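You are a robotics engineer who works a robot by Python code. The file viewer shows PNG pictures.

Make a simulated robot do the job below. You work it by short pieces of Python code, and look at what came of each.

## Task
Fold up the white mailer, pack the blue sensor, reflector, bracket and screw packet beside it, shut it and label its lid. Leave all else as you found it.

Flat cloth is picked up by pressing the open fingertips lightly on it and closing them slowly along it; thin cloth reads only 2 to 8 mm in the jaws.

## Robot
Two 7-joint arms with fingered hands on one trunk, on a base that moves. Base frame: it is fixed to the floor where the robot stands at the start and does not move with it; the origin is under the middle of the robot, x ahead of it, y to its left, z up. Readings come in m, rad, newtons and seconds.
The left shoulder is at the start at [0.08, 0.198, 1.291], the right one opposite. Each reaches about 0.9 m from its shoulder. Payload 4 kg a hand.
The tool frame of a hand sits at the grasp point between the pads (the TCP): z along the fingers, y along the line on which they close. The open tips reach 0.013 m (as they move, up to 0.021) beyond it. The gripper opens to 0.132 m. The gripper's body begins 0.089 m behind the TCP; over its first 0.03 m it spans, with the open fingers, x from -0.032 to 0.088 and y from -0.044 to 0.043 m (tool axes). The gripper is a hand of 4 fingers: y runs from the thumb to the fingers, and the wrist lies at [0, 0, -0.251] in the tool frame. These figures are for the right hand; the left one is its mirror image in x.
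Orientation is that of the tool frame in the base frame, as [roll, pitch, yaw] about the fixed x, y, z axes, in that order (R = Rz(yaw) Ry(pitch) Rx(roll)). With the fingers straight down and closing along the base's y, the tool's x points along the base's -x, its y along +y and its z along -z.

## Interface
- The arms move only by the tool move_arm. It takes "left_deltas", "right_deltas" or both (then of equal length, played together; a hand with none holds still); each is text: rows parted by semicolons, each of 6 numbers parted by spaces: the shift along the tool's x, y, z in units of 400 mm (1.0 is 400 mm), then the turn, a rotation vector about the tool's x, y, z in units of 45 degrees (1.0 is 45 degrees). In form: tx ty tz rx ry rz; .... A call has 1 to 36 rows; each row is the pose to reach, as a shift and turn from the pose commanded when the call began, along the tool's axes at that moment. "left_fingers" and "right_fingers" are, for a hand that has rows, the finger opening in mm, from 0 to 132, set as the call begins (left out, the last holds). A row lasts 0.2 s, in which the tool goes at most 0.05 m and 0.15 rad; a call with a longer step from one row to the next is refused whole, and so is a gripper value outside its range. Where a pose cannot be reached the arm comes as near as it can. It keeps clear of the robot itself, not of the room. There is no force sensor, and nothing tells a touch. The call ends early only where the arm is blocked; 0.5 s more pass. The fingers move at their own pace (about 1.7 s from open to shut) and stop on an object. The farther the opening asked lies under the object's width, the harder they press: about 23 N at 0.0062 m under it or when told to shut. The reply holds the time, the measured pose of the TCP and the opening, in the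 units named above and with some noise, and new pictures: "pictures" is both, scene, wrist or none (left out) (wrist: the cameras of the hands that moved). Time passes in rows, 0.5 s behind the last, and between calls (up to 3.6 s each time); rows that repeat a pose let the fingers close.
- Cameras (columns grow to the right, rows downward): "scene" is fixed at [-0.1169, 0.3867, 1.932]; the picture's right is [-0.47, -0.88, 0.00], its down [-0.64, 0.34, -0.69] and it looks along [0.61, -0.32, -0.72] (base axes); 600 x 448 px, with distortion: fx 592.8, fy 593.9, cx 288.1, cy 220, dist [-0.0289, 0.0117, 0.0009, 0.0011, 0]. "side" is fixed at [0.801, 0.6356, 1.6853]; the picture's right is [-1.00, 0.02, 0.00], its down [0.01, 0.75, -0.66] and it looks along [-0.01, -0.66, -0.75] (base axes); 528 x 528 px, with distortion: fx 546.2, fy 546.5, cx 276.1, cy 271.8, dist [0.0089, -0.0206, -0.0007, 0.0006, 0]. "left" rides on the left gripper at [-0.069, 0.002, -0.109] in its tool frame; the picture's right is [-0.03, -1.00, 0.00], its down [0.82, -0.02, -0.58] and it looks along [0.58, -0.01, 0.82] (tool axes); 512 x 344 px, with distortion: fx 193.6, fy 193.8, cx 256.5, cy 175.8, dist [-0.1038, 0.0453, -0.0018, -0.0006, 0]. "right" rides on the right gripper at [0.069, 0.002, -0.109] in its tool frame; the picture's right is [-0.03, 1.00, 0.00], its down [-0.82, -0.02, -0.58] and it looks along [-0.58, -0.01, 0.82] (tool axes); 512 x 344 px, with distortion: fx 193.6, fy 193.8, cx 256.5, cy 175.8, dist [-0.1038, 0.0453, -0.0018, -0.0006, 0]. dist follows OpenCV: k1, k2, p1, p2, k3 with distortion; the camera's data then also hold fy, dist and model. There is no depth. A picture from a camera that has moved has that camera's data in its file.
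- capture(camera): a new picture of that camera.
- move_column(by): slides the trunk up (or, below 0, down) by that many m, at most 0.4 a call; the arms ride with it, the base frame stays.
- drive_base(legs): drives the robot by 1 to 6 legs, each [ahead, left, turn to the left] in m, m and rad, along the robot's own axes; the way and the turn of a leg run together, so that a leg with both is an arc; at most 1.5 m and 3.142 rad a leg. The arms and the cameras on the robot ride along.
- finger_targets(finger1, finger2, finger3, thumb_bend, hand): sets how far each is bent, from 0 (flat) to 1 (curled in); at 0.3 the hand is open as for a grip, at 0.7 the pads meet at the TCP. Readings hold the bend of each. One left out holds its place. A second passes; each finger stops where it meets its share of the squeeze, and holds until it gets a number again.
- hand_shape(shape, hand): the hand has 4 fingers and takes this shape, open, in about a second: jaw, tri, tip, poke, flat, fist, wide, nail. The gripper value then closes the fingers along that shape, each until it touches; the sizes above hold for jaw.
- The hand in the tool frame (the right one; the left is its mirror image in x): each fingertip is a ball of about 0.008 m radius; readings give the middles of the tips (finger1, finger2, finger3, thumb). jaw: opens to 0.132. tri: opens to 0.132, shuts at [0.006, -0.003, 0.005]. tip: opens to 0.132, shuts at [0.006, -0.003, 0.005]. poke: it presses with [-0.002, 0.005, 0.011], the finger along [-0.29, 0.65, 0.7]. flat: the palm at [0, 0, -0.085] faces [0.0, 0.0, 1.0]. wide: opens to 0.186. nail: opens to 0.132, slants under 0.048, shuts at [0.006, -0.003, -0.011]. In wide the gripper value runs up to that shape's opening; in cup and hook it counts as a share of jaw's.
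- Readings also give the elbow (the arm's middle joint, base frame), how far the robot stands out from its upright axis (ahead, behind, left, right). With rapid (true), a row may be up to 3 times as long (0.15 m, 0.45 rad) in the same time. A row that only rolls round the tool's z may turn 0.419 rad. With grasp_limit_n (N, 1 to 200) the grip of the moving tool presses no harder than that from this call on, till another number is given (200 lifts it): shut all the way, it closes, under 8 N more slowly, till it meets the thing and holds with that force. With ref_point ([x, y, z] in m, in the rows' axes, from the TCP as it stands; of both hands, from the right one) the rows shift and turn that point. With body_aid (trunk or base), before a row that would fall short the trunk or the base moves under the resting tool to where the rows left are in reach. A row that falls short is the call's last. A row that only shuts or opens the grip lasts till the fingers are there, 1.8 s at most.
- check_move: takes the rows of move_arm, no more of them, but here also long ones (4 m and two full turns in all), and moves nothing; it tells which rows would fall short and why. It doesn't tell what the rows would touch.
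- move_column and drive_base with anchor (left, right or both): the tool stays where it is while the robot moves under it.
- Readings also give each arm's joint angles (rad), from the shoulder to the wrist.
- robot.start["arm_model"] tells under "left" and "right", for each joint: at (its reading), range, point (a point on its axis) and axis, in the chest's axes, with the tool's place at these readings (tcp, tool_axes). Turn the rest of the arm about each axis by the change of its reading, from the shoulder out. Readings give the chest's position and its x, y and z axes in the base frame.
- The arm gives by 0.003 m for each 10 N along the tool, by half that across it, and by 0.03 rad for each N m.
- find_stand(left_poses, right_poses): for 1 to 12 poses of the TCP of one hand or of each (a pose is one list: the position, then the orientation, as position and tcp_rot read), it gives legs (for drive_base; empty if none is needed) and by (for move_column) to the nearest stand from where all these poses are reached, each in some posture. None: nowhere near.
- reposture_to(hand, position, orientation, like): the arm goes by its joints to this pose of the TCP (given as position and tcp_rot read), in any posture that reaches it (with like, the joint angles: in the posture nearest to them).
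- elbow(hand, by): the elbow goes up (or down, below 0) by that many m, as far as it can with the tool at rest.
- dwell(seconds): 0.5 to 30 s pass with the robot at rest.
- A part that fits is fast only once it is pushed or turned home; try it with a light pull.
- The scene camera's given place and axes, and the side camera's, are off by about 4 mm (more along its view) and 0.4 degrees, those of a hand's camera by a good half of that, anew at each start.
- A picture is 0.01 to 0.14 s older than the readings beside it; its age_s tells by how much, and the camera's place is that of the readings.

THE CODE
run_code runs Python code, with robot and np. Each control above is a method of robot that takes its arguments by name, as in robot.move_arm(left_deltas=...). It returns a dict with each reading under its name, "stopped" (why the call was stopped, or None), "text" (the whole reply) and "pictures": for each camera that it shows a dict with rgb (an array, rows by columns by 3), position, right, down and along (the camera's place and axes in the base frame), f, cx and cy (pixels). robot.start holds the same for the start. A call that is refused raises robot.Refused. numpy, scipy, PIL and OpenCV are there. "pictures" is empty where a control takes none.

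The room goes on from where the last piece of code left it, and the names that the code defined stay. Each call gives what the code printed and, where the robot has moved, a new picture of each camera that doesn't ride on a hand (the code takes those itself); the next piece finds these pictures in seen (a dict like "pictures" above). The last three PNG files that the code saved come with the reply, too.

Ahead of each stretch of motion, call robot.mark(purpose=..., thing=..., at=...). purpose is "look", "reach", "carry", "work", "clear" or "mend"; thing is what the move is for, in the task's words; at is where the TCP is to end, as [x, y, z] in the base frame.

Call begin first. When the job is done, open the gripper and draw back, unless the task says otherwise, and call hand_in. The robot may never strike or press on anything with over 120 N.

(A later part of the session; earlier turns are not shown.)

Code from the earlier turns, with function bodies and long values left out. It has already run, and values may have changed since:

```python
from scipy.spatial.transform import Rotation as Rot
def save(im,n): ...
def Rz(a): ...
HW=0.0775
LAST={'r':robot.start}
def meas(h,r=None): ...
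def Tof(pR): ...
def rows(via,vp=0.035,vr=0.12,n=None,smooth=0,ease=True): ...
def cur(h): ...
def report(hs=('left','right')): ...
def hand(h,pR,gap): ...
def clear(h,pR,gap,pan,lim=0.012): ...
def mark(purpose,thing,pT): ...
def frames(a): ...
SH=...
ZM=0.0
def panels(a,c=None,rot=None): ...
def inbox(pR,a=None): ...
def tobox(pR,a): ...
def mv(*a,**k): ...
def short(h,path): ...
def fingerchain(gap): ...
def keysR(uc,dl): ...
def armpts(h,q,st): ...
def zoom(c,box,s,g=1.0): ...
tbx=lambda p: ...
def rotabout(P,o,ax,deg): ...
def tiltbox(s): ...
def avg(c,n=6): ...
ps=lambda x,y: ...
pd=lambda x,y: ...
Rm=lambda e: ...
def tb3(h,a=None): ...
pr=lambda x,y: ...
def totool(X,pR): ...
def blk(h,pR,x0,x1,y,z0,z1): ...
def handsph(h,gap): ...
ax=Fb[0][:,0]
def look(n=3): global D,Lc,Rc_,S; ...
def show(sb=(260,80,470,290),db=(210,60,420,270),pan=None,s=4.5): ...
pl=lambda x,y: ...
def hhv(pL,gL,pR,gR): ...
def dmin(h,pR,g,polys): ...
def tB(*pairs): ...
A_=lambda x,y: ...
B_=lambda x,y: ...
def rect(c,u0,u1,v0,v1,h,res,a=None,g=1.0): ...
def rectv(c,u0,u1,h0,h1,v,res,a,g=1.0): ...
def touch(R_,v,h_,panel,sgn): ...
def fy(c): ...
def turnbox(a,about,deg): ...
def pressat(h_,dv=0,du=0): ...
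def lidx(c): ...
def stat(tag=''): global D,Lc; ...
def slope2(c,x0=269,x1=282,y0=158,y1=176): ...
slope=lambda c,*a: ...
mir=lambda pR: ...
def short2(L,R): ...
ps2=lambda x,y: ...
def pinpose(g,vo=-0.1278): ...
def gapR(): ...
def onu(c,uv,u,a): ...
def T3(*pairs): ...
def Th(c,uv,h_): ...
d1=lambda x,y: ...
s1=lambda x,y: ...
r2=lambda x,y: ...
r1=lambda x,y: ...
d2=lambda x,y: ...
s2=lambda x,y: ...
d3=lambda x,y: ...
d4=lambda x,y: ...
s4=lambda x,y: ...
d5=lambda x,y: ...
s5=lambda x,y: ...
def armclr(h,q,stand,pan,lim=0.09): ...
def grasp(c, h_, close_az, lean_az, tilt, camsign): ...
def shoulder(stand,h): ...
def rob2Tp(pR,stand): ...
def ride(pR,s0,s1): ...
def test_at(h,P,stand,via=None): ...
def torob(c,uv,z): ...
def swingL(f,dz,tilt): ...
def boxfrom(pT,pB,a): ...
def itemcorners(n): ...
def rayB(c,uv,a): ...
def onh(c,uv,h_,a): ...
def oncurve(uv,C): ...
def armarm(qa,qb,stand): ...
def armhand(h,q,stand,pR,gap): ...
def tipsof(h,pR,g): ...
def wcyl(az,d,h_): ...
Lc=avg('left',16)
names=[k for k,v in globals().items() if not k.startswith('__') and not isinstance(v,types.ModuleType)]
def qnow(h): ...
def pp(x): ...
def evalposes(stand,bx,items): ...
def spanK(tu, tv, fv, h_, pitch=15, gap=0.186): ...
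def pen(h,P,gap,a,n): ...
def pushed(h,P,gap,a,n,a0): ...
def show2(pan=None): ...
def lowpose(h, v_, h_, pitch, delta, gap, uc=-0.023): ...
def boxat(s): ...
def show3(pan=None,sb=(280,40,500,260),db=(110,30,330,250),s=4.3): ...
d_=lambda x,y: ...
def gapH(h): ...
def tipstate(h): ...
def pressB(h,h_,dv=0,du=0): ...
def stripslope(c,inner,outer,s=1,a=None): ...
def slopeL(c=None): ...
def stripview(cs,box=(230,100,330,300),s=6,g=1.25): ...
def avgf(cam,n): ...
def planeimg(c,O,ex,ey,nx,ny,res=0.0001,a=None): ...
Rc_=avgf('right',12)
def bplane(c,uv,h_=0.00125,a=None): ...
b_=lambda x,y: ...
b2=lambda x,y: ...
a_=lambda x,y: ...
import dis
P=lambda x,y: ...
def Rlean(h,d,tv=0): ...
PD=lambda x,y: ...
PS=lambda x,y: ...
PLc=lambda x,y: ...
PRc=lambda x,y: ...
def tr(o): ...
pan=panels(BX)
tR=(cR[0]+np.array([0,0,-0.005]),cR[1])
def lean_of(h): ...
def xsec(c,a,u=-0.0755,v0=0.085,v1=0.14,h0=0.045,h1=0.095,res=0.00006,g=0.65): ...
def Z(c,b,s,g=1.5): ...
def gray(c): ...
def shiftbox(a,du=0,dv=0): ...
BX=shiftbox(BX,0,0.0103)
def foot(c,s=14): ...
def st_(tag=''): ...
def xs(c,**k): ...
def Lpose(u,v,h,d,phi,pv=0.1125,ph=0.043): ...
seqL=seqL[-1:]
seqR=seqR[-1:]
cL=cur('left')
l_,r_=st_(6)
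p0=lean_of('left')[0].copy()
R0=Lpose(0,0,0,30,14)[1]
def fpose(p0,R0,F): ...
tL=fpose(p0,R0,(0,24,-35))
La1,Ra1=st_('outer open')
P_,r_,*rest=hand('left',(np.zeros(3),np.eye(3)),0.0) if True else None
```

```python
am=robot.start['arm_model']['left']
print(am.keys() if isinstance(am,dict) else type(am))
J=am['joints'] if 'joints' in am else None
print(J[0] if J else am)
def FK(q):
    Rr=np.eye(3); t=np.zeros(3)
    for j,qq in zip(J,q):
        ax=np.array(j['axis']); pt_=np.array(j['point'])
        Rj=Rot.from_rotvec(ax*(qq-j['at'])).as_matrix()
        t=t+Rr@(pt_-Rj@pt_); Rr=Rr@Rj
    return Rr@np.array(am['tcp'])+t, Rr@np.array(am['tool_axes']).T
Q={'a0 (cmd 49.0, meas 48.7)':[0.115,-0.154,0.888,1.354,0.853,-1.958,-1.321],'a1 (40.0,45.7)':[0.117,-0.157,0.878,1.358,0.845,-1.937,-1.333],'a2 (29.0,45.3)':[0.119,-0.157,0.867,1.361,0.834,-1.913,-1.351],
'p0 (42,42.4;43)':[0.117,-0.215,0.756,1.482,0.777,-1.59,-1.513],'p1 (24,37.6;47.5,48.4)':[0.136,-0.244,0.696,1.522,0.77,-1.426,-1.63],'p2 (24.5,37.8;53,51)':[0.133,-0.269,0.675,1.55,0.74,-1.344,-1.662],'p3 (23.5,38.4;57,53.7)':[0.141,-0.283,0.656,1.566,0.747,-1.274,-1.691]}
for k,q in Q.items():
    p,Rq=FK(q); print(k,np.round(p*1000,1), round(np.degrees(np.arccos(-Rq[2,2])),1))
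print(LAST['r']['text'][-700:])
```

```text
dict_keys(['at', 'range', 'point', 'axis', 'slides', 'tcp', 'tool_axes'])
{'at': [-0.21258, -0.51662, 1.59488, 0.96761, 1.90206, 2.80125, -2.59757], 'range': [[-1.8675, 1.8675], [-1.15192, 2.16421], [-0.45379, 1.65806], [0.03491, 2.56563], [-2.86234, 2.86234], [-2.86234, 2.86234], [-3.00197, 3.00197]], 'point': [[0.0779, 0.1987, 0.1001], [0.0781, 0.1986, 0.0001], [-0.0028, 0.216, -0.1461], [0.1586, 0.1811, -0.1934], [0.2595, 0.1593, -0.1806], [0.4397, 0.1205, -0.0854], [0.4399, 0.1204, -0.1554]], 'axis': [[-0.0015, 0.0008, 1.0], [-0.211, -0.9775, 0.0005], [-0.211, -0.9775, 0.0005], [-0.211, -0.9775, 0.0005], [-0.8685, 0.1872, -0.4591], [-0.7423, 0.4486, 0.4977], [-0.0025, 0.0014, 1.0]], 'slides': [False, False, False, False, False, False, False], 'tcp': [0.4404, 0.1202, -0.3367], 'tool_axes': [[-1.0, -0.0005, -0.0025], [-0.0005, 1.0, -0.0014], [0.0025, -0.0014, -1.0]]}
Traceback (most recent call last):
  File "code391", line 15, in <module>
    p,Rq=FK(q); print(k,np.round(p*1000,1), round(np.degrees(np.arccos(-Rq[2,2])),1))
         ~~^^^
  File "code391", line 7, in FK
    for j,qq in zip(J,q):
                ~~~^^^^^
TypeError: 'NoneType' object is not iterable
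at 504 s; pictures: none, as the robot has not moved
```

```python
def FK(q,am=am):
    Rr=np.eye(3); t=np.zeros(3)
    for at,ax,pt_,qq in zip(am['at'],am['axis'],am['point'],q):
        ax=np.array(ax); ax=ax/np.linalg.norm(ax); pt_=np.array(pt_)
        Rj=Rot.from_rotvec(ax*(qq-at)).as_matrix()
        t=t+Rr@(pt_-Rj@pt_); Rr=Rr@Rj
    return Rr@np.array(am['tcp'])+t, Rr@np.array(am['tool_axes']).T
for k,q in Q.items():
    p,Rq=FK(q); print(k,np.round(p*1000,1), round(np.degrees(np.arccos(-Rq[2,2])),1))
r=LAST['r']; print(r['chest position'],r['chest axes'])
```

```text
a0 (cmd 49.0, meas 48.7) [ 592.   204.1 -363.5] 30.2
a1 (40.0,45.7) [ 592.6  204.5 -366.9] 30.6
a2 (29.0,45.3) [ 594.3  205.4 -369.6] 31.1
p0 (42,42.4;43) [ 610.4  186.9 -371.2] 43.2
p1 (24,37.6;47.5,48.4) [ 613.9  187.7 -377.2] 48.6
p2 (24.5,37.8;53,51) [ 613.5  188.5 -378. ] 51.1
p3 (23.5,38.4;57,53.7) [ 614.7  188.7 -376.1] 53.8
[0.2946, -0.3248, 1.2676] [[0.9856, -0.1689, -0.0018], [0.1689, 0.9856, 0.0002], [0.0017, -0.0005, 1.0]]
at 504 s; pictures: none, as the robot has not moved
```

```python
BX=shiftbox(BX,0,0.0024)
cL=cur('left'); cR=cur('right')
print(tobox(cL,BX)[0])
m1=inbox(Lpose(0.003,0.108,0.036,33,9))
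m2=inbox(Lpose(0.004,0.108,0.066,45,2))
HV=Lpose(0.005,0.110,0.087,55,0)
PL=rows([cL,m1,m2,inbox(HV)],n=8,smooth=1)
print(short('left',PL))
pan=panels(BX)
for p in PL[1::2]: print(np.round(tobox(p,BX)[0],3), clear('left',p,0.028,pan,0.008))
ax=Rz(BX['rot'])@np.array([1,0,0])
tR=(cR[0],Rot.from_rotvec(ax*np.radians(-2)).as_matrix()@cR[1])
mark('mend','white mailer: lock the left side wall',PL[-1][0])
mv(L=PL,R=rows([cR,tR],n=2)+[tR]*6,lf=28)
Lb1,Rb1=st_('hover')
print(tb3('left'))
save(xsec(Lc,BX,u=-0.072,v0=0.09,v1=0.14,h0=0.06,h1=0.095,res=0.00005),'a.png')
save(np.hstack([Z(Lc,(0,0,512,344),1.9,1.3),Z(Rc_,(0,0,512,344),1.9,1.3)]),'b.png')
```

```text
[0.0021 0.1137 0.0275]
every row is in reach
Traceback (most recent call last):
  File "code393", line 9, in <module>
    pan=panels(BX)
  File "code31", line 25, in panels
    F=frames(a); return {n:np.c_[np.array(SH[n],float),np.zeros(len(SH[n]))]@F[n][0].T+F[n][1] for n in SH}
ValueError: setting an array element with a sequence. The requested array has an inhomogeneous shape after 1 dimensions. The detected shape was (3,) + inhomogeneous part.
at 504 s; pictures: scene, side
```

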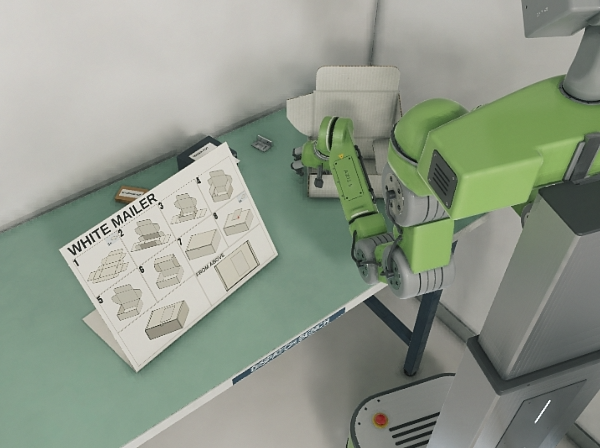

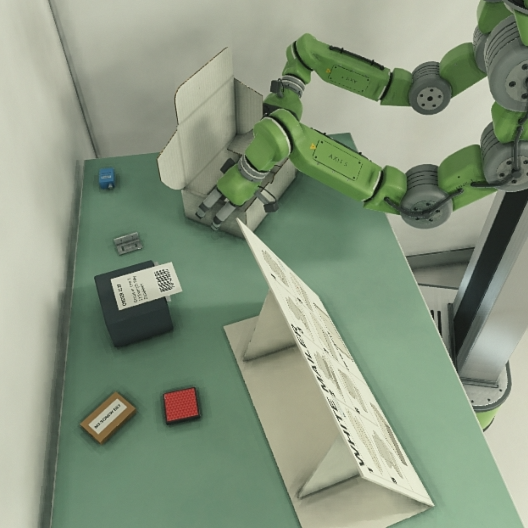

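```python
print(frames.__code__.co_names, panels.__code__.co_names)
print(BX)
mine=['P','J','Q','Z','R0','ax','p0','am','t','g','M','seq','ref','outs','best','z','m','n','c','k','q','p','r','v','s_','dx','dy','cams','ims','im','P_','r_','rest','l_','lim','tL','tR','st','sp','mid','v1','res','pan','a0','a2','obs','f','i','gray','foot','xs','tr','PD','PS','PL','PR','HOV','HV','m1','m2','t1','t2','FK','Rq','La1','Ra1']
import types
use={}
for nme,fn in list(globals().items()):
    if isinstance(fn,types.FunctionType) and fn.__code__.co_filename.startswith('code') and int(fn.__code__.co_filename[4:])<345:
        def names(co):
            s=set()
            for ins in dis.get_instructions(co):
                if ins.opname=='LOAD_GLOBAL': s.add(ins.argval)
            for cc in co.co_consts:
                if isinstance(cc,types.CodeType): s|=names(cc)
            return s
        hit=names(fn.__code__)&set(mine)
        if hit: use[nme]=hit
print(use)
```

```text
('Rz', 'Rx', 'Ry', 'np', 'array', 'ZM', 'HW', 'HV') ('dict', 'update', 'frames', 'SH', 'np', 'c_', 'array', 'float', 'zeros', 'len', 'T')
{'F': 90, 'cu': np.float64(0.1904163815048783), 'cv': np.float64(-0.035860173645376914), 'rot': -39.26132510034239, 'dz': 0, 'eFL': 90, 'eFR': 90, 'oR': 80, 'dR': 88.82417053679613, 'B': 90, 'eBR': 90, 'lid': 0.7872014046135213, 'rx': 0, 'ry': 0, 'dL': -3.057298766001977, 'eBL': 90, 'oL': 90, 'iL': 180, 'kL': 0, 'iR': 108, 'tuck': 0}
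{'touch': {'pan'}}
at 504 s; pictures: none, as the robot has not moved
```

```python
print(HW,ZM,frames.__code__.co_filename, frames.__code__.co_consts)
ins=list(dis.get_instructions(frames))
for i,x in enumerate(ins):
    if x.argval=='HV' or x.argval=='HW': print(x.argval,[ (y.opname[:9],y.argval) for y in ins[max(0,i-3):i+4]])
use={}
for nme,fn in list(globals().items()):
    if isinstance(fn,types.FunctionType) and fn.__code__.co_filename.startswith('code'):
        def allnames(co):
            s=set(co.co_names)
            for cc in co.co_consts:
                if isinstance(cc,types.CodeType): s|=allnames(cc)
            return s
        hit=allnames(fn.__code__)&set(mine)
        if hit: use[nme]=(fn.__code__.co_filename,hit)
print(use)
print(SH['base'],SH['oL'])
```

```text
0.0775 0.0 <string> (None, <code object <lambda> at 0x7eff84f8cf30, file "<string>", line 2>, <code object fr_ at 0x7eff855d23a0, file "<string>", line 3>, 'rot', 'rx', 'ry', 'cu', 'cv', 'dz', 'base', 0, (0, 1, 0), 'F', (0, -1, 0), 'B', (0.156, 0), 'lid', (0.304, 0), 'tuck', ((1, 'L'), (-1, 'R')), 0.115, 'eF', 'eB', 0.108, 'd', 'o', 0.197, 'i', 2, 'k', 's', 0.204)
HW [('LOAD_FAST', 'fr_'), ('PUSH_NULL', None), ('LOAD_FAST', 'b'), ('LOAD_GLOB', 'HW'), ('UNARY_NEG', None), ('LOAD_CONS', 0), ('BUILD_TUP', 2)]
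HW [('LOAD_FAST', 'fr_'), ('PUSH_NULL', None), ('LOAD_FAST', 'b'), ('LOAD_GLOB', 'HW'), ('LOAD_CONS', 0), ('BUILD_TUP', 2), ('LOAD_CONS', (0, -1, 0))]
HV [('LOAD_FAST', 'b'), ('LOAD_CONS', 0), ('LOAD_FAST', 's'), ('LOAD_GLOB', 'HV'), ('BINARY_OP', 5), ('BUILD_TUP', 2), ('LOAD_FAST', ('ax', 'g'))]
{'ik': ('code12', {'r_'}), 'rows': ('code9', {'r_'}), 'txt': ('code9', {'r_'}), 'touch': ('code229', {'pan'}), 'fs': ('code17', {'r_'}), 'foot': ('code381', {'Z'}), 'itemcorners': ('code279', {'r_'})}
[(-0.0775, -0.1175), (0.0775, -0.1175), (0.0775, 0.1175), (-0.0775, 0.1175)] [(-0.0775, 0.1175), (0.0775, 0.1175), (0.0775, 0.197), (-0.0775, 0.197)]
at 504 s; pictures: none, as the robot has not moved
```

```python
HOVR=HV; HV=0.1175
def gnames(co):
    s=set()
    for ins_ in dis.get_instructions(co):
        if ins_.opname=='LOAD_GLOBAL': s.add(ins_.argval)
    for cc in co.co_consts:
        if isinstance(cc,types.CodeType): s|=gnames(cc)
    return s
RES=set()
for nme,fn in list(globals().items()):
    if isinstance(fn,types.FunctionType) and (fn.__code__.co_filename.startswith('code') or fn.__code__.co_filename=='<string>'):
        RES|=gnames(fn.__code__)
import builtins
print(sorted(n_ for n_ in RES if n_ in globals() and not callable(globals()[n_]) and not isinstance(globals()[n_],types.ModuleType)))
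print(sorted(n_ for n_ in RES if n_ in mine))
pan=panels(BX)
for p in PL[1::2]: print(np.round(tobox(p,BX)[0],3), clear('left',p,0.028,pan,0.008))
```

```text
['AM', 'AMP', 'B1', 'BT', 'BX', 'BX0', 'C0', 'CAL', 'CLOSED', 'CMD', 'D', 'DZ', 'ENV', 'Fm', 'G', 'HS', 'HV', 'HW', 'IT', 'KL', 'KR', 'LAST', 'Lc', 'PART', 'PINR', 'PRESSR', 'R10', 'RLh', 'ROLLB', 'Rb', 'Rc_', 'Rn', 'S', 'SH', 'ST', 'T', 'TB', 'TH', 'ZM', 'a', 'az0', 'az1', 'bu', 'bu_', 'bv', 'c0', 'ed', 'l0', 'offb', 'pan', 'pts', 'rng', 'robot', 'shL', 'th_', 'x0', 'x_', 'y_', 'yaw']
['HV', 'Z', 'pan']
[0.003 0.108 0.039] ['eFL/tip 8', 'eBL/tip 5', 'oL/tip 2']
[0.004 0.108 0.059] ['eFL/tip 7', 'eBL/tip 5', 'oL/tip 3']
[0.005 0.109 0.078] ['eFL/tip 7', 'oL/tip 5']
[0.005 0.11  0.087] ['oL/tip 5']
at 504 s; pictures: none, as the robot has not moved
```

```python
axu=Rz(BX['rot'])@np.array([1,0,0])
tR=(cR[0],Rot.from_rotvec(axu*np.radians(-2)).as_matrix()@cR[1])
mark('mend','white mailer: lock the left side wall',PL[-1][0])
mv(L=PL,R=rows([cR,tR],n=2)+[tR]*6,lf=28)
Lb1,Rb1=st_('hover')
print(tb3('left'))
def xs2(c): return xsec(c,BX,u=-0.072,v0=0.09,v1=0.135,h0=0.065,h1=0.095,res=0.00005)
def both(): save(np.hstack([Z(Lc,(0,0,512,344),1.9,1.3),Z(Rc_,(0,0,512,344),1.9,1.3)]),'b.png')
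save(xs2(Lc),'a.png'); both()
```

```text
TEXT ["left joints allow a turn about the tool's z of: [1.396, -4.712]", "right joints allow a turn about the tool's z of: [2.269, -4.189]"]
rows 8 clock 505.6
left T [0.2634 0.0458 0.0876] err mm [-0.5 -0.3  0.6] deg [ 0.2 -0.1 -0.1] open 0.0283 q [0.208, -0.34, 0.763, 1.649, 0.874, -1.443, -1.658]
right T [ 0.1215 -0.122   0.0562] err mm [-1.6 -0.7  2.7] deg [ 0.3  0.1 -0.1] open 0.1587 q [0.009, -0.293, 0.897, 1.29, 1.47, -1.824, 1.025]
hover tips [[87.3, 69.5], [87.5, 99.0], [131.9, 99.4], [132.1, 68.9]] bend [0.62, 0.62, 0.61, 0.61] open 0.0283 (array([0.0048, 0.1094, 0.0876]), 54.9, 0.1)
[[-0.0018  0.0873  0.0695]
 [ 0.0192  0.0875  0.099 ]
 [ 0.0195  0.1319  0.0994]
 [-0.002   0.1321  0.0689]]
at 506 s; pictures: scene, side, a.png, b.png
```

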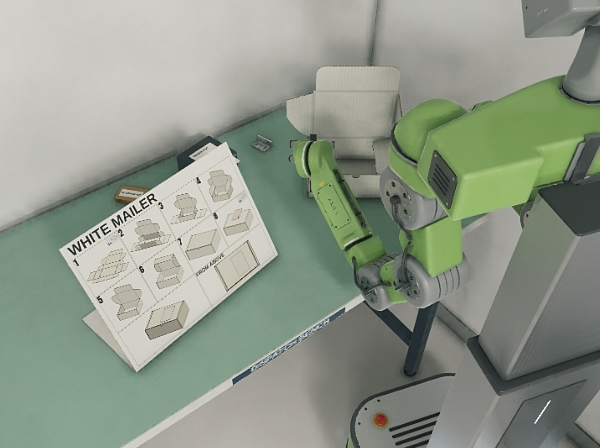

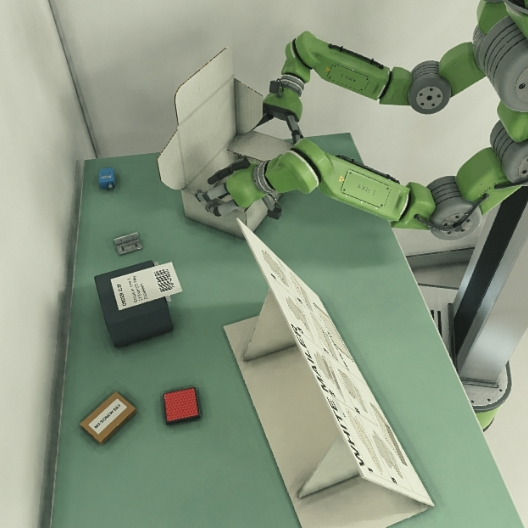

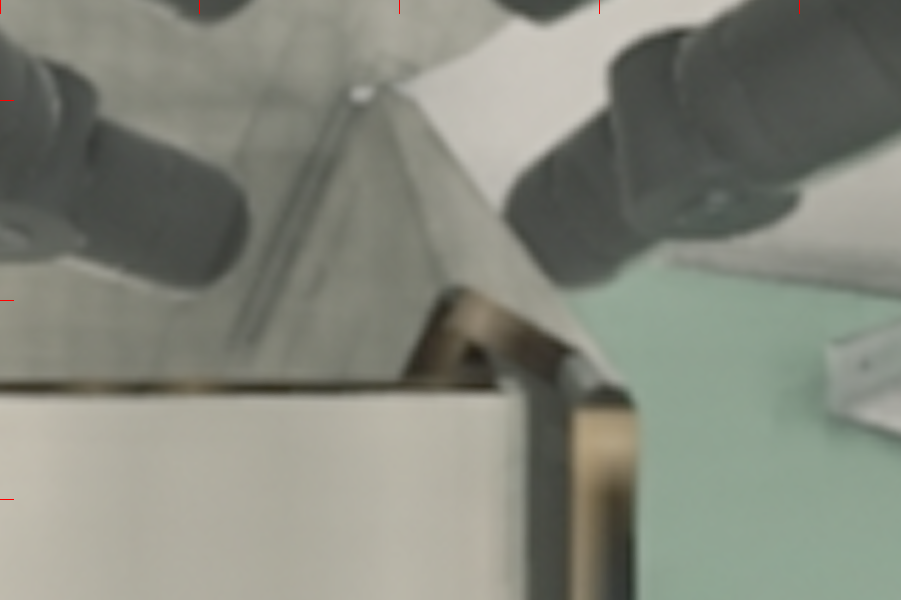

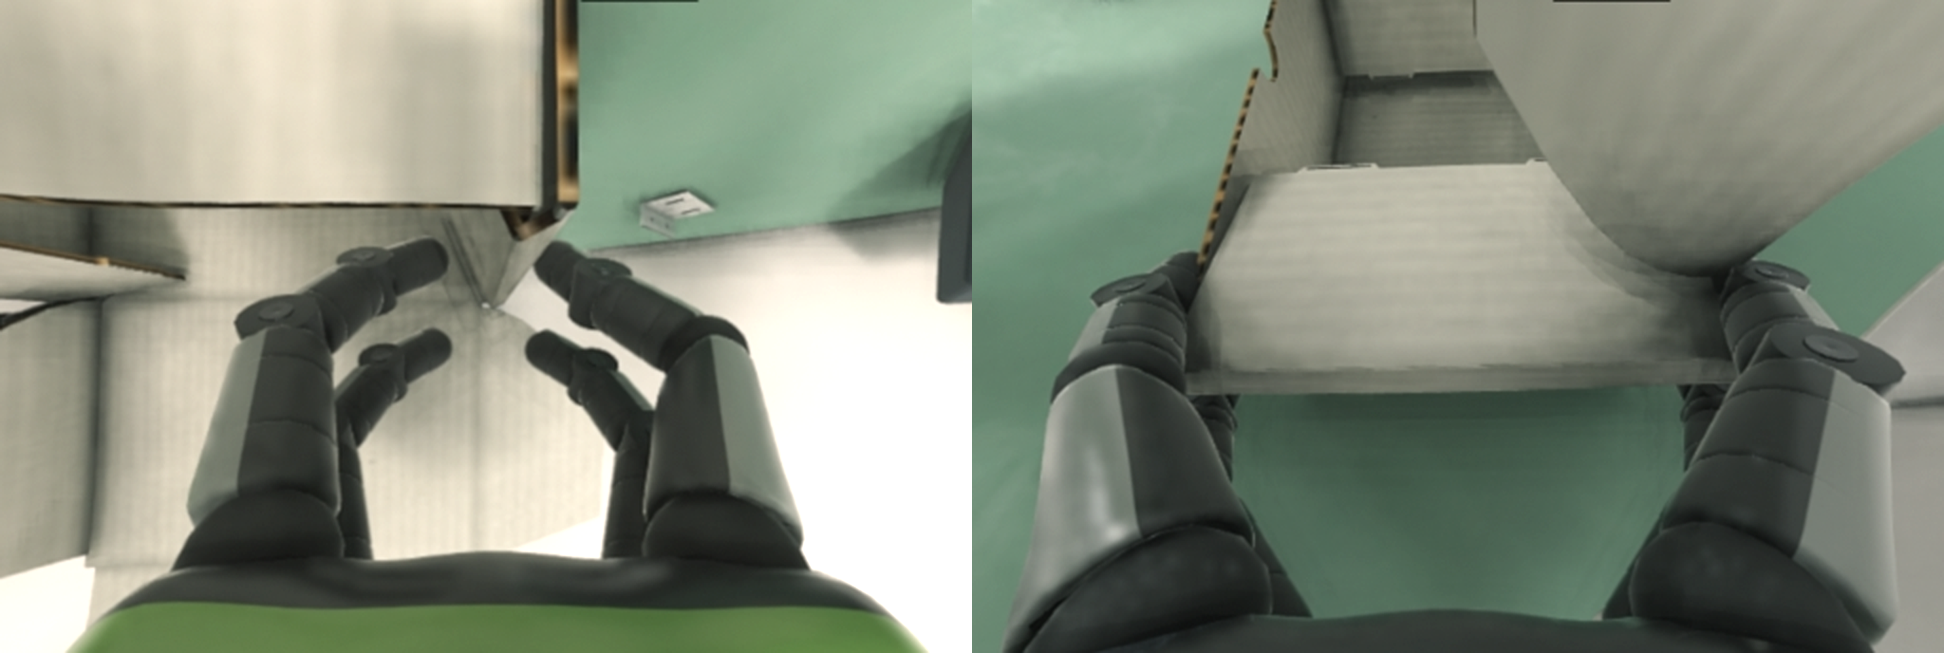

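```python
cL=cur('left')
tL=inbox(Lpose(0.005,0.1165,0.0795,55,0))
mark('work','white mailer: press the left inner wall against the ears',tL[0])
mv(L=rows([cL,tL],n=2),lf=20)
mv(L=[tL],lf=0)
Lb2,Rb2=st_('shut')
print(tb3('left'))
save(xs2(Lc),'a.png'); both(); save(np.vstack([foot(Rb1),foot(Rb2)]),'c.png')
```

```text
TEXT ["left joints allow a turn about the tool's z of: [1.396, -4.887]"]
rows 2 clock 506.5
left T [0.267  0.0496 0.0815] err mm [-1.  -1.6  2. ] deg [ 0.1 -0.2  0.1] open 0.0172 q [0.22, -0.33, 0.745, 1.634, 0.883, -1.424, -1.686]
TEXT ["left joints allow a turn about the tool's z of: [1.396, -4.887]"]
rows 1 clock 507.6
left T [0.2669 0.0498 0.08  ] err mm [-1.1 -1.4  0.5] deg [ 0.2 -0.2  0. ] open 0.0039 q [0.222, -0.33, 0.745, 1.632, 0.881, -1.422, -1.689]
shut tips [[98.2, 61.4], [109.0, 92.2], [119.8, 92.0], [124.2, 61.8]] bend [0.65, 0.71, 0.71, 0.69] open 0.0039 (array([0.005 , 0.1147, 0.08  ]), 55.0, 0.2)
[[-0.0013  0.0982  0.0614]
 [ 0.0193  0.109   0.0922]
 [ 0.0191  0.1198  0.092 ]
 [-0.0019  0.1242  0.0618]]
at 508 s; pictures: scene, side, a.png, b.png, c.png
```

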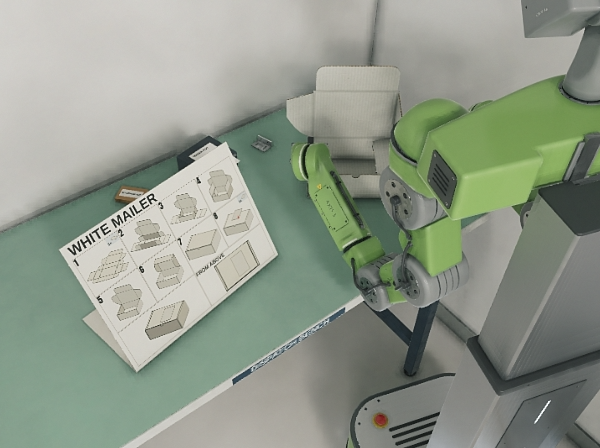

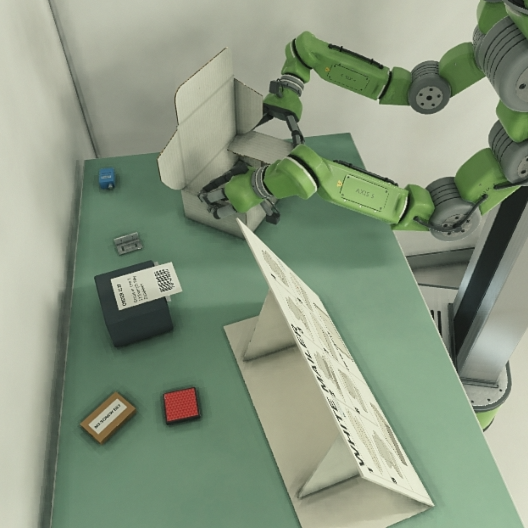

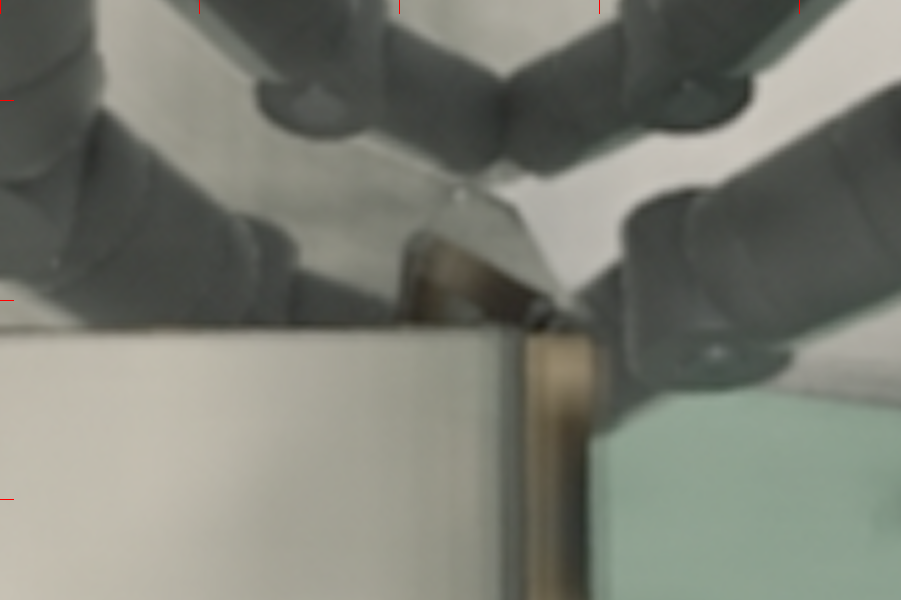

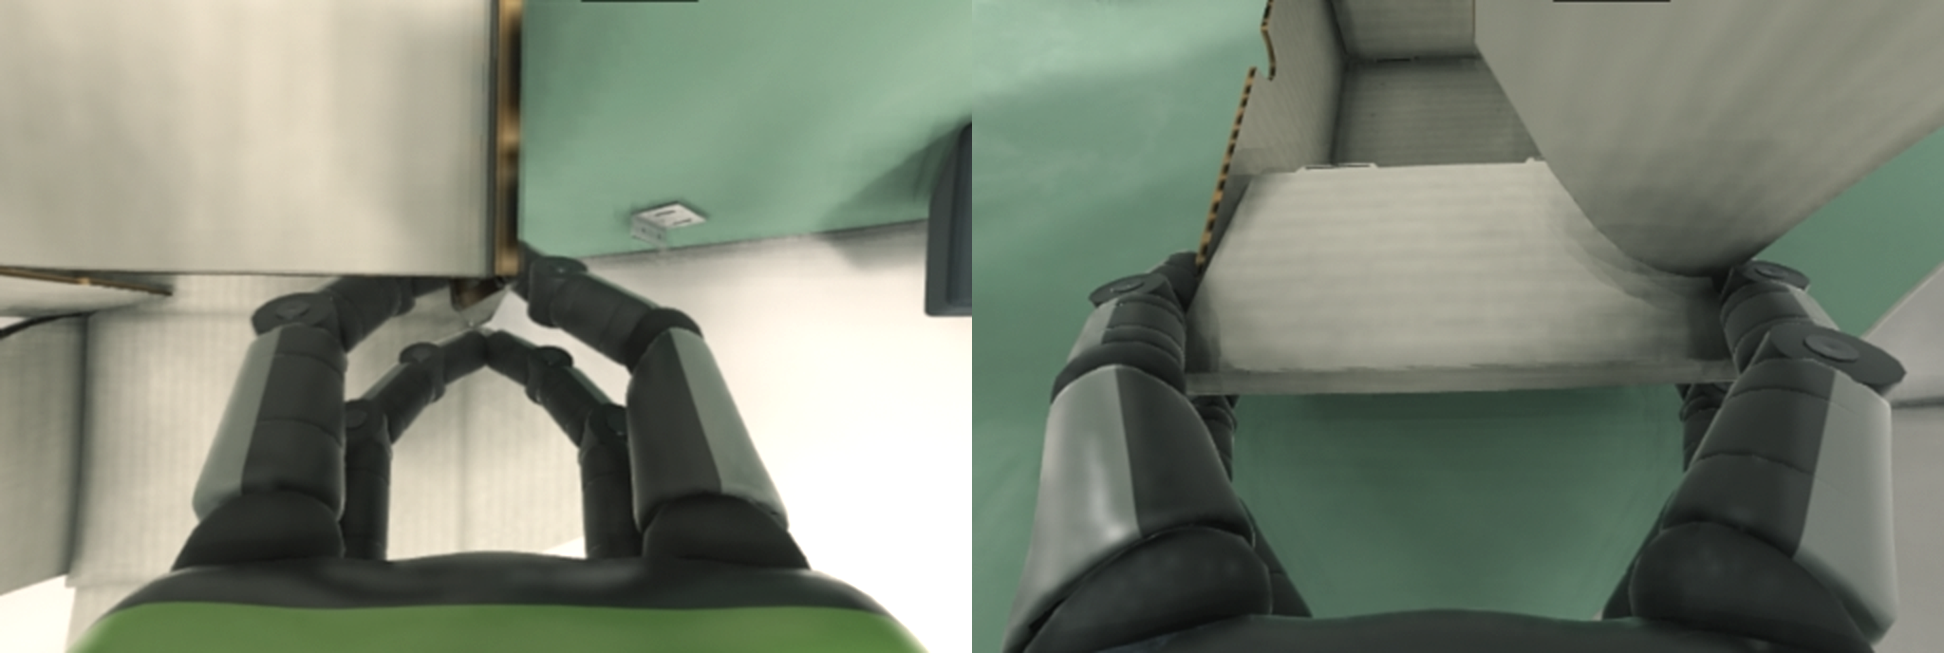

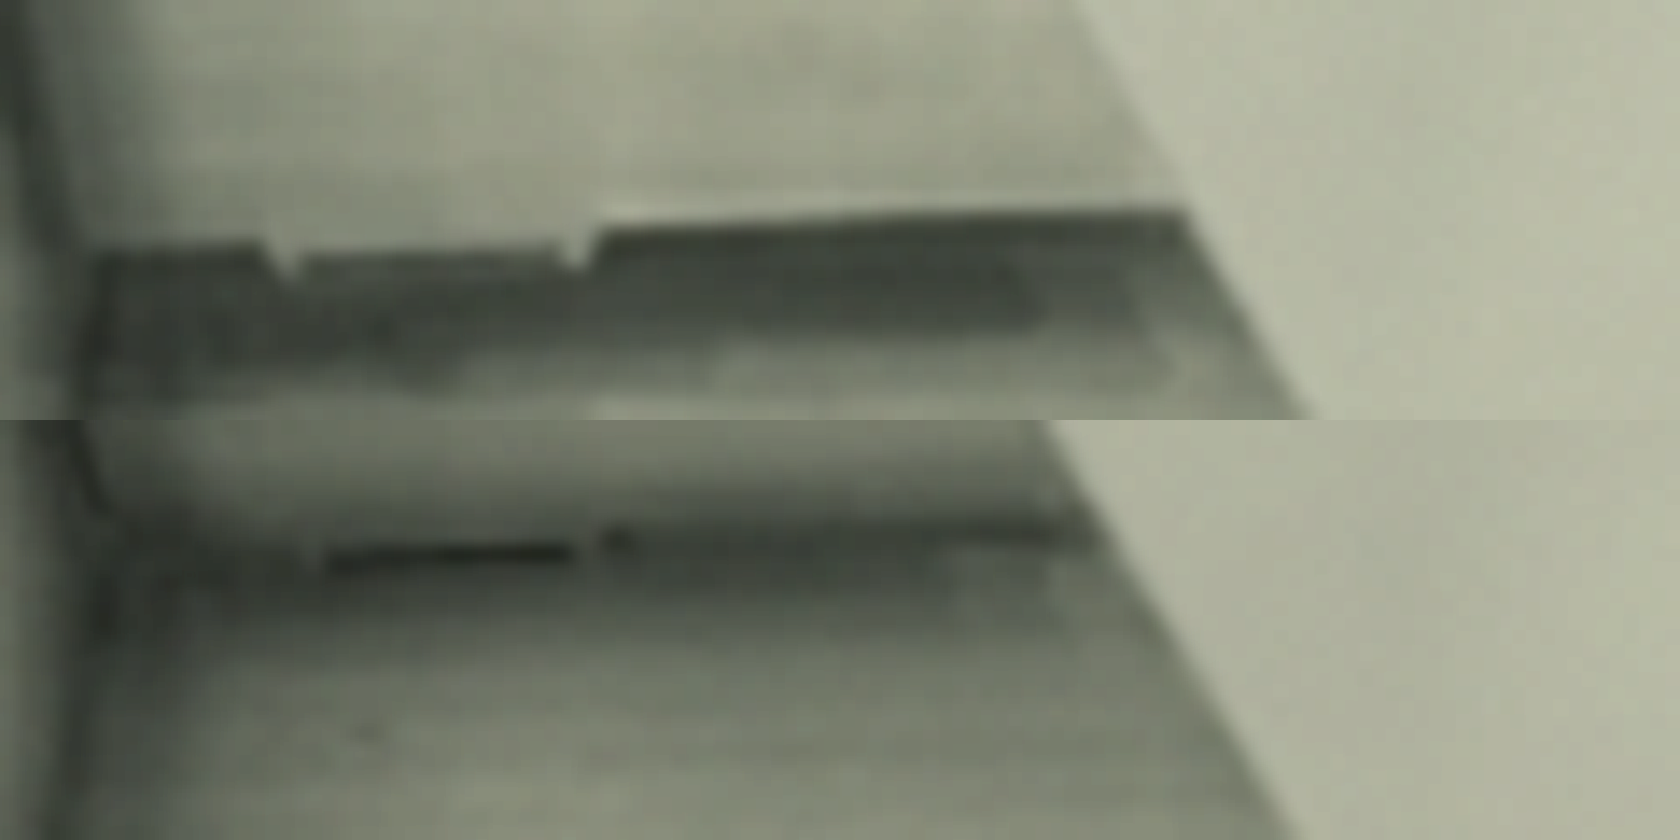

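```python
mv(L=[cur('left')]*2,R=[cur('right')]*2,rf=163.5,lf=0)
Lb3,Rb3=st_('eased span')
print(LAST['r']['right_opening'])
def foot(c,s=14): return Z(c,(180,16,300,46),s,1.7)
save(xs2(Lc),'a.png'); both(); save(np.vstack([foot(Rb2),foot(Rb3)]),'c.png')
```

```text
TEXT ["left joints allow a turn about the tool's z of: [1.396, -4.887]", "right joints allow a turn about the tool's z of: [2.269, -4.189]"]
rows 2 clock 508.8
left T [0.2668 0.0496 0.0799] err mm [-1.2 -1.5  0.4] deg [ 0.3 -0.2  0.1] open 0.003 q [0.222, -0.332, 0.744, 1.634, 0.881, -1.422, -1.689]
right T [ 0.1208 -0.1203  0.0535] err mm [-2.3  1.   0. ] deg [0.1 0.1 0. ] open 0.1633 q [0.009, -0.295, 0.897, 1.292, 1.468, -1.824, 1.021]
eased span tips [[102.2, 63.1], [109.2, 92.4], [119.2, 93.0], [119.6, 63.0]] bend [0.68, 0.71, 0.72, 0.71] open 0.003 (array([0.0051, 0.1146, 0.0799]), 55.0, 0.3)
0.1633
at 509 s; pictures: scene, side, a.png, b.png, c.png
```

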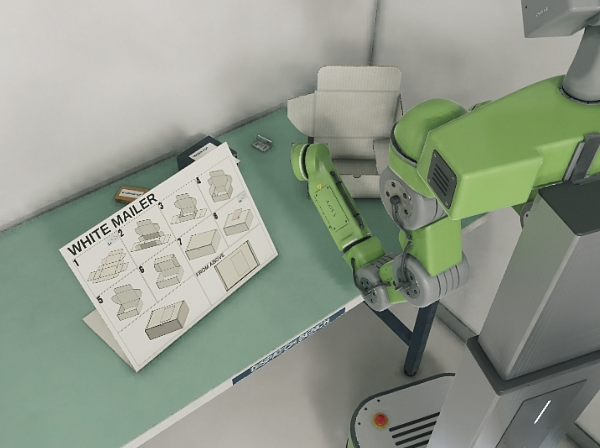

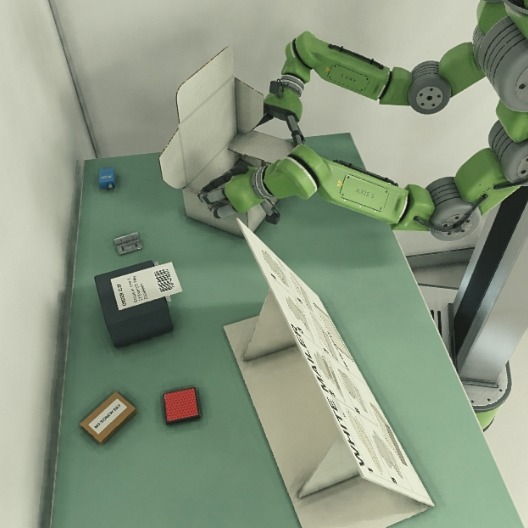

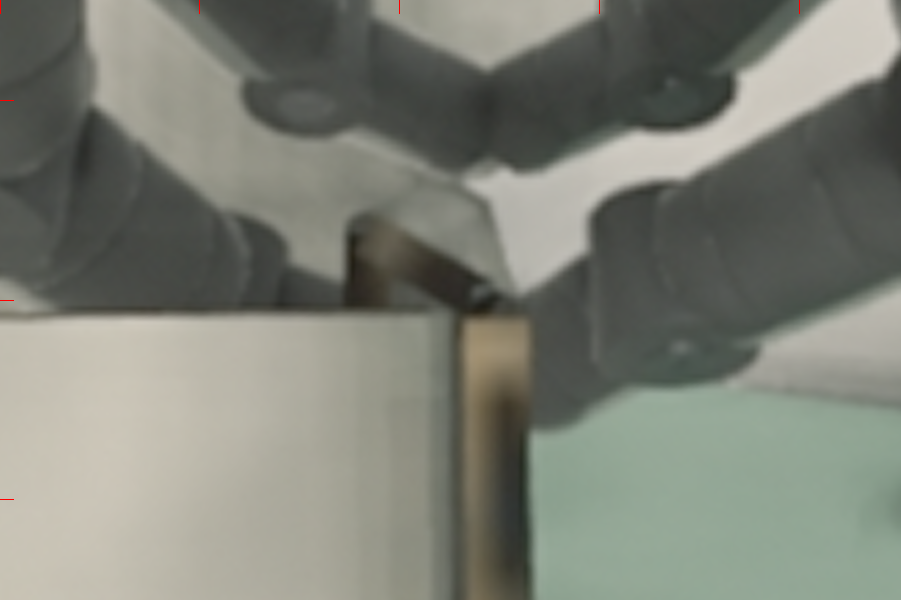

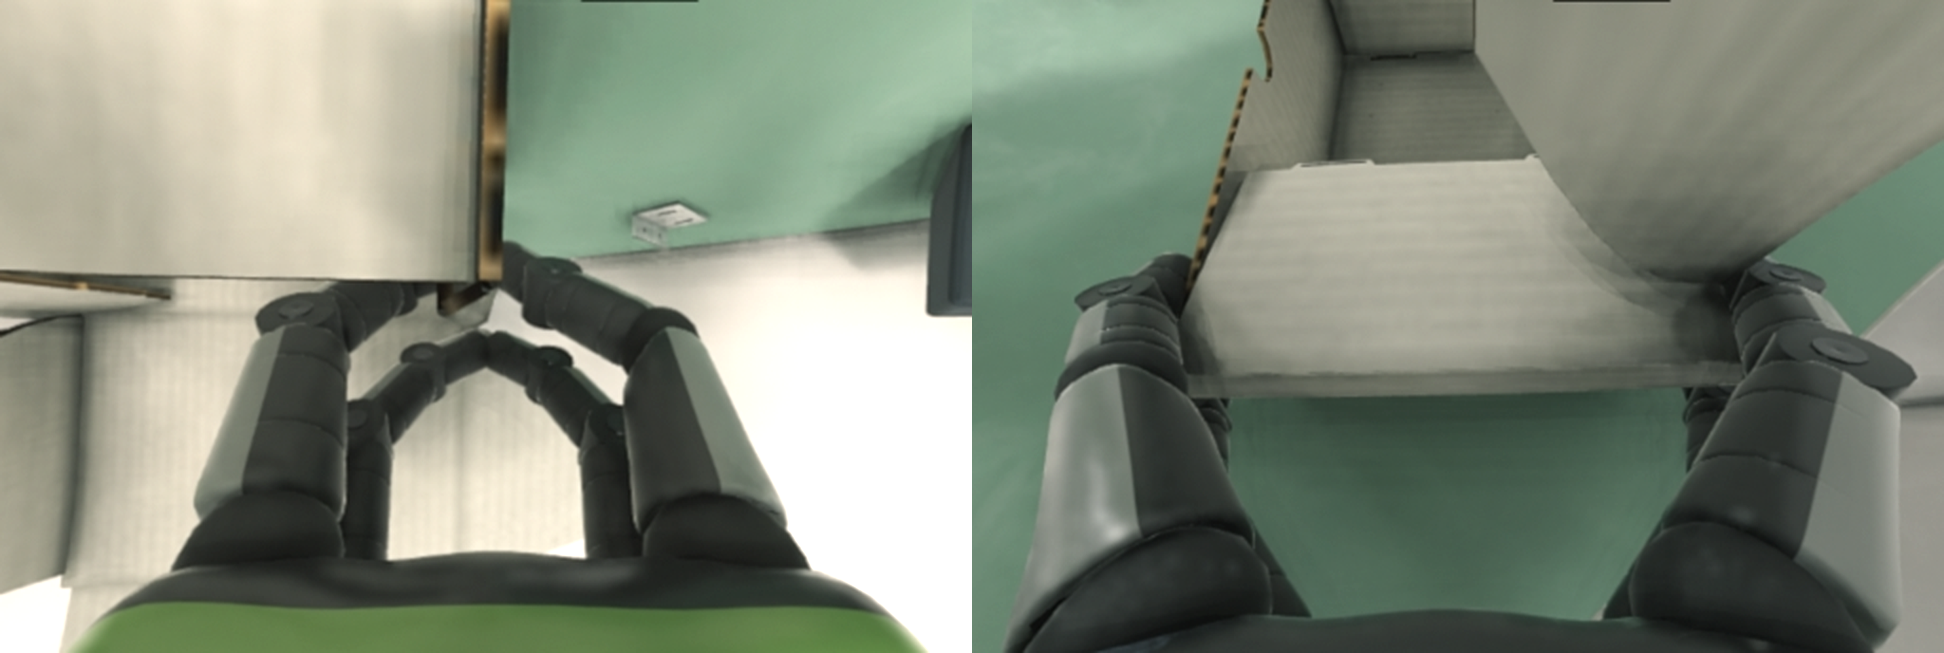

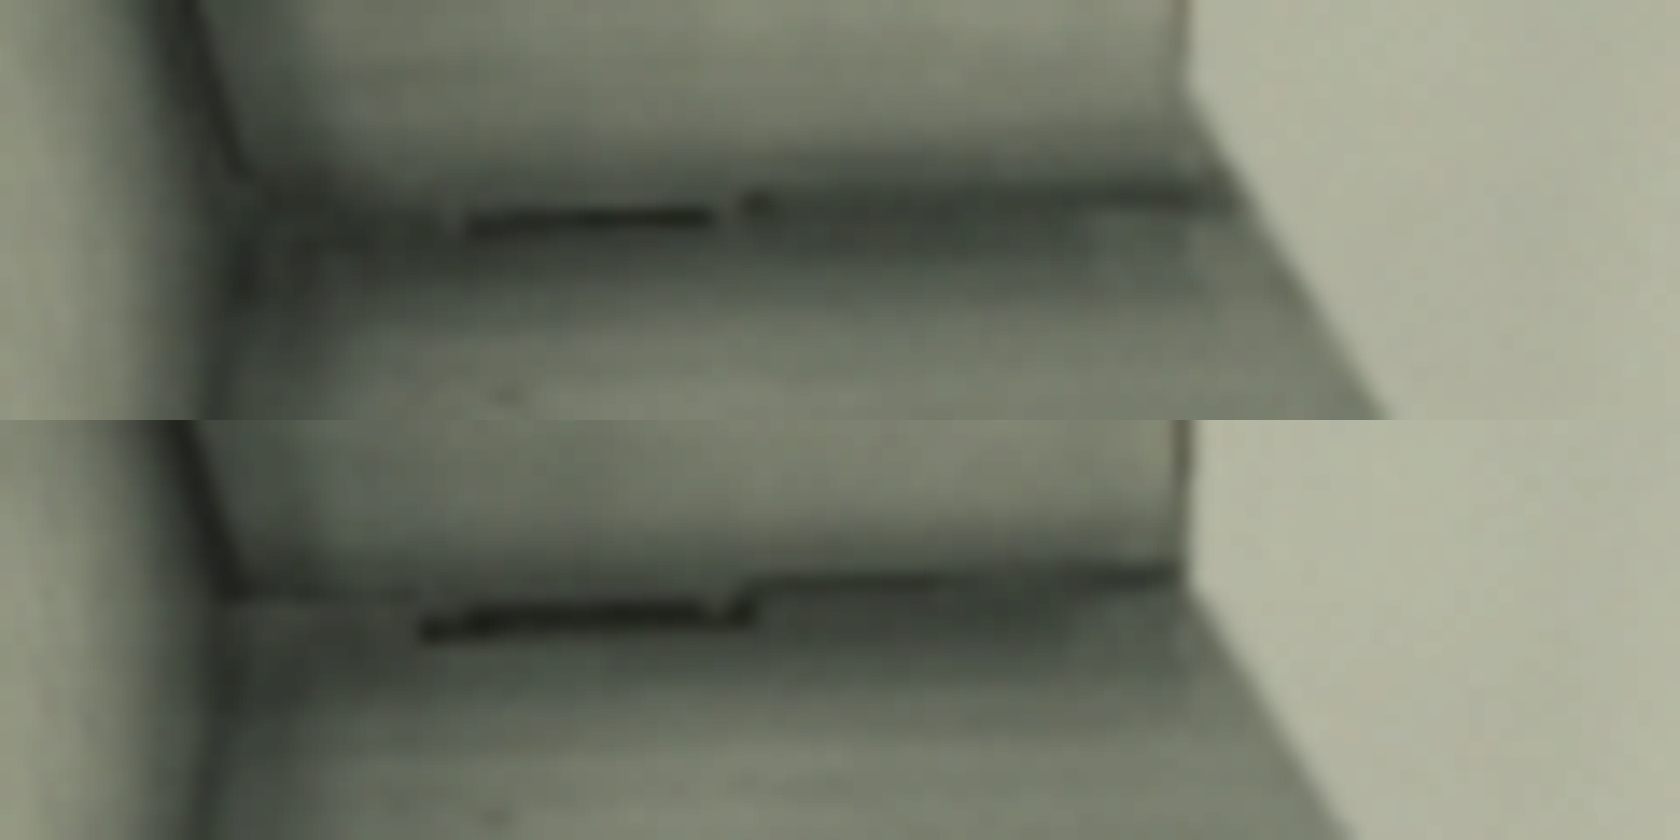

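```python
import time, inspect
print(BX)
Lc,Rc_=st_('now')
show3()
```

```text
{'F': 90, 'cu': np.float64(0.1904163815048783), 'cv': np.float64(-0.035860173645376914), 'rot': -39.26132510034239, 'dz': 0, 'eFL': 90, 'eFR': 90, 'oR': 80, 'dR': 88.82417053679613, 'B': 90, 'eBR': 90, 'lid': 0.7872014046135213, 'rx': 0, 'ry': 0, 'dL': -3.057298766001977, 'eBL': 90, 'oL': 90, 'iL': 180, 'kL': 0, 'iR': 108, 'tuck': 0}
now tips [[102.2, 63.1], [109.2, 92.4], [119.2, 93.0], [119.6, 63.0]] bend [0.68, 0.71, 0.72, 0.71] open 0.003 (array([0.0051, 0.1146, 0.0799]), 55.0, 0.3)
at 509 s; pictures: a.png, b.png
```

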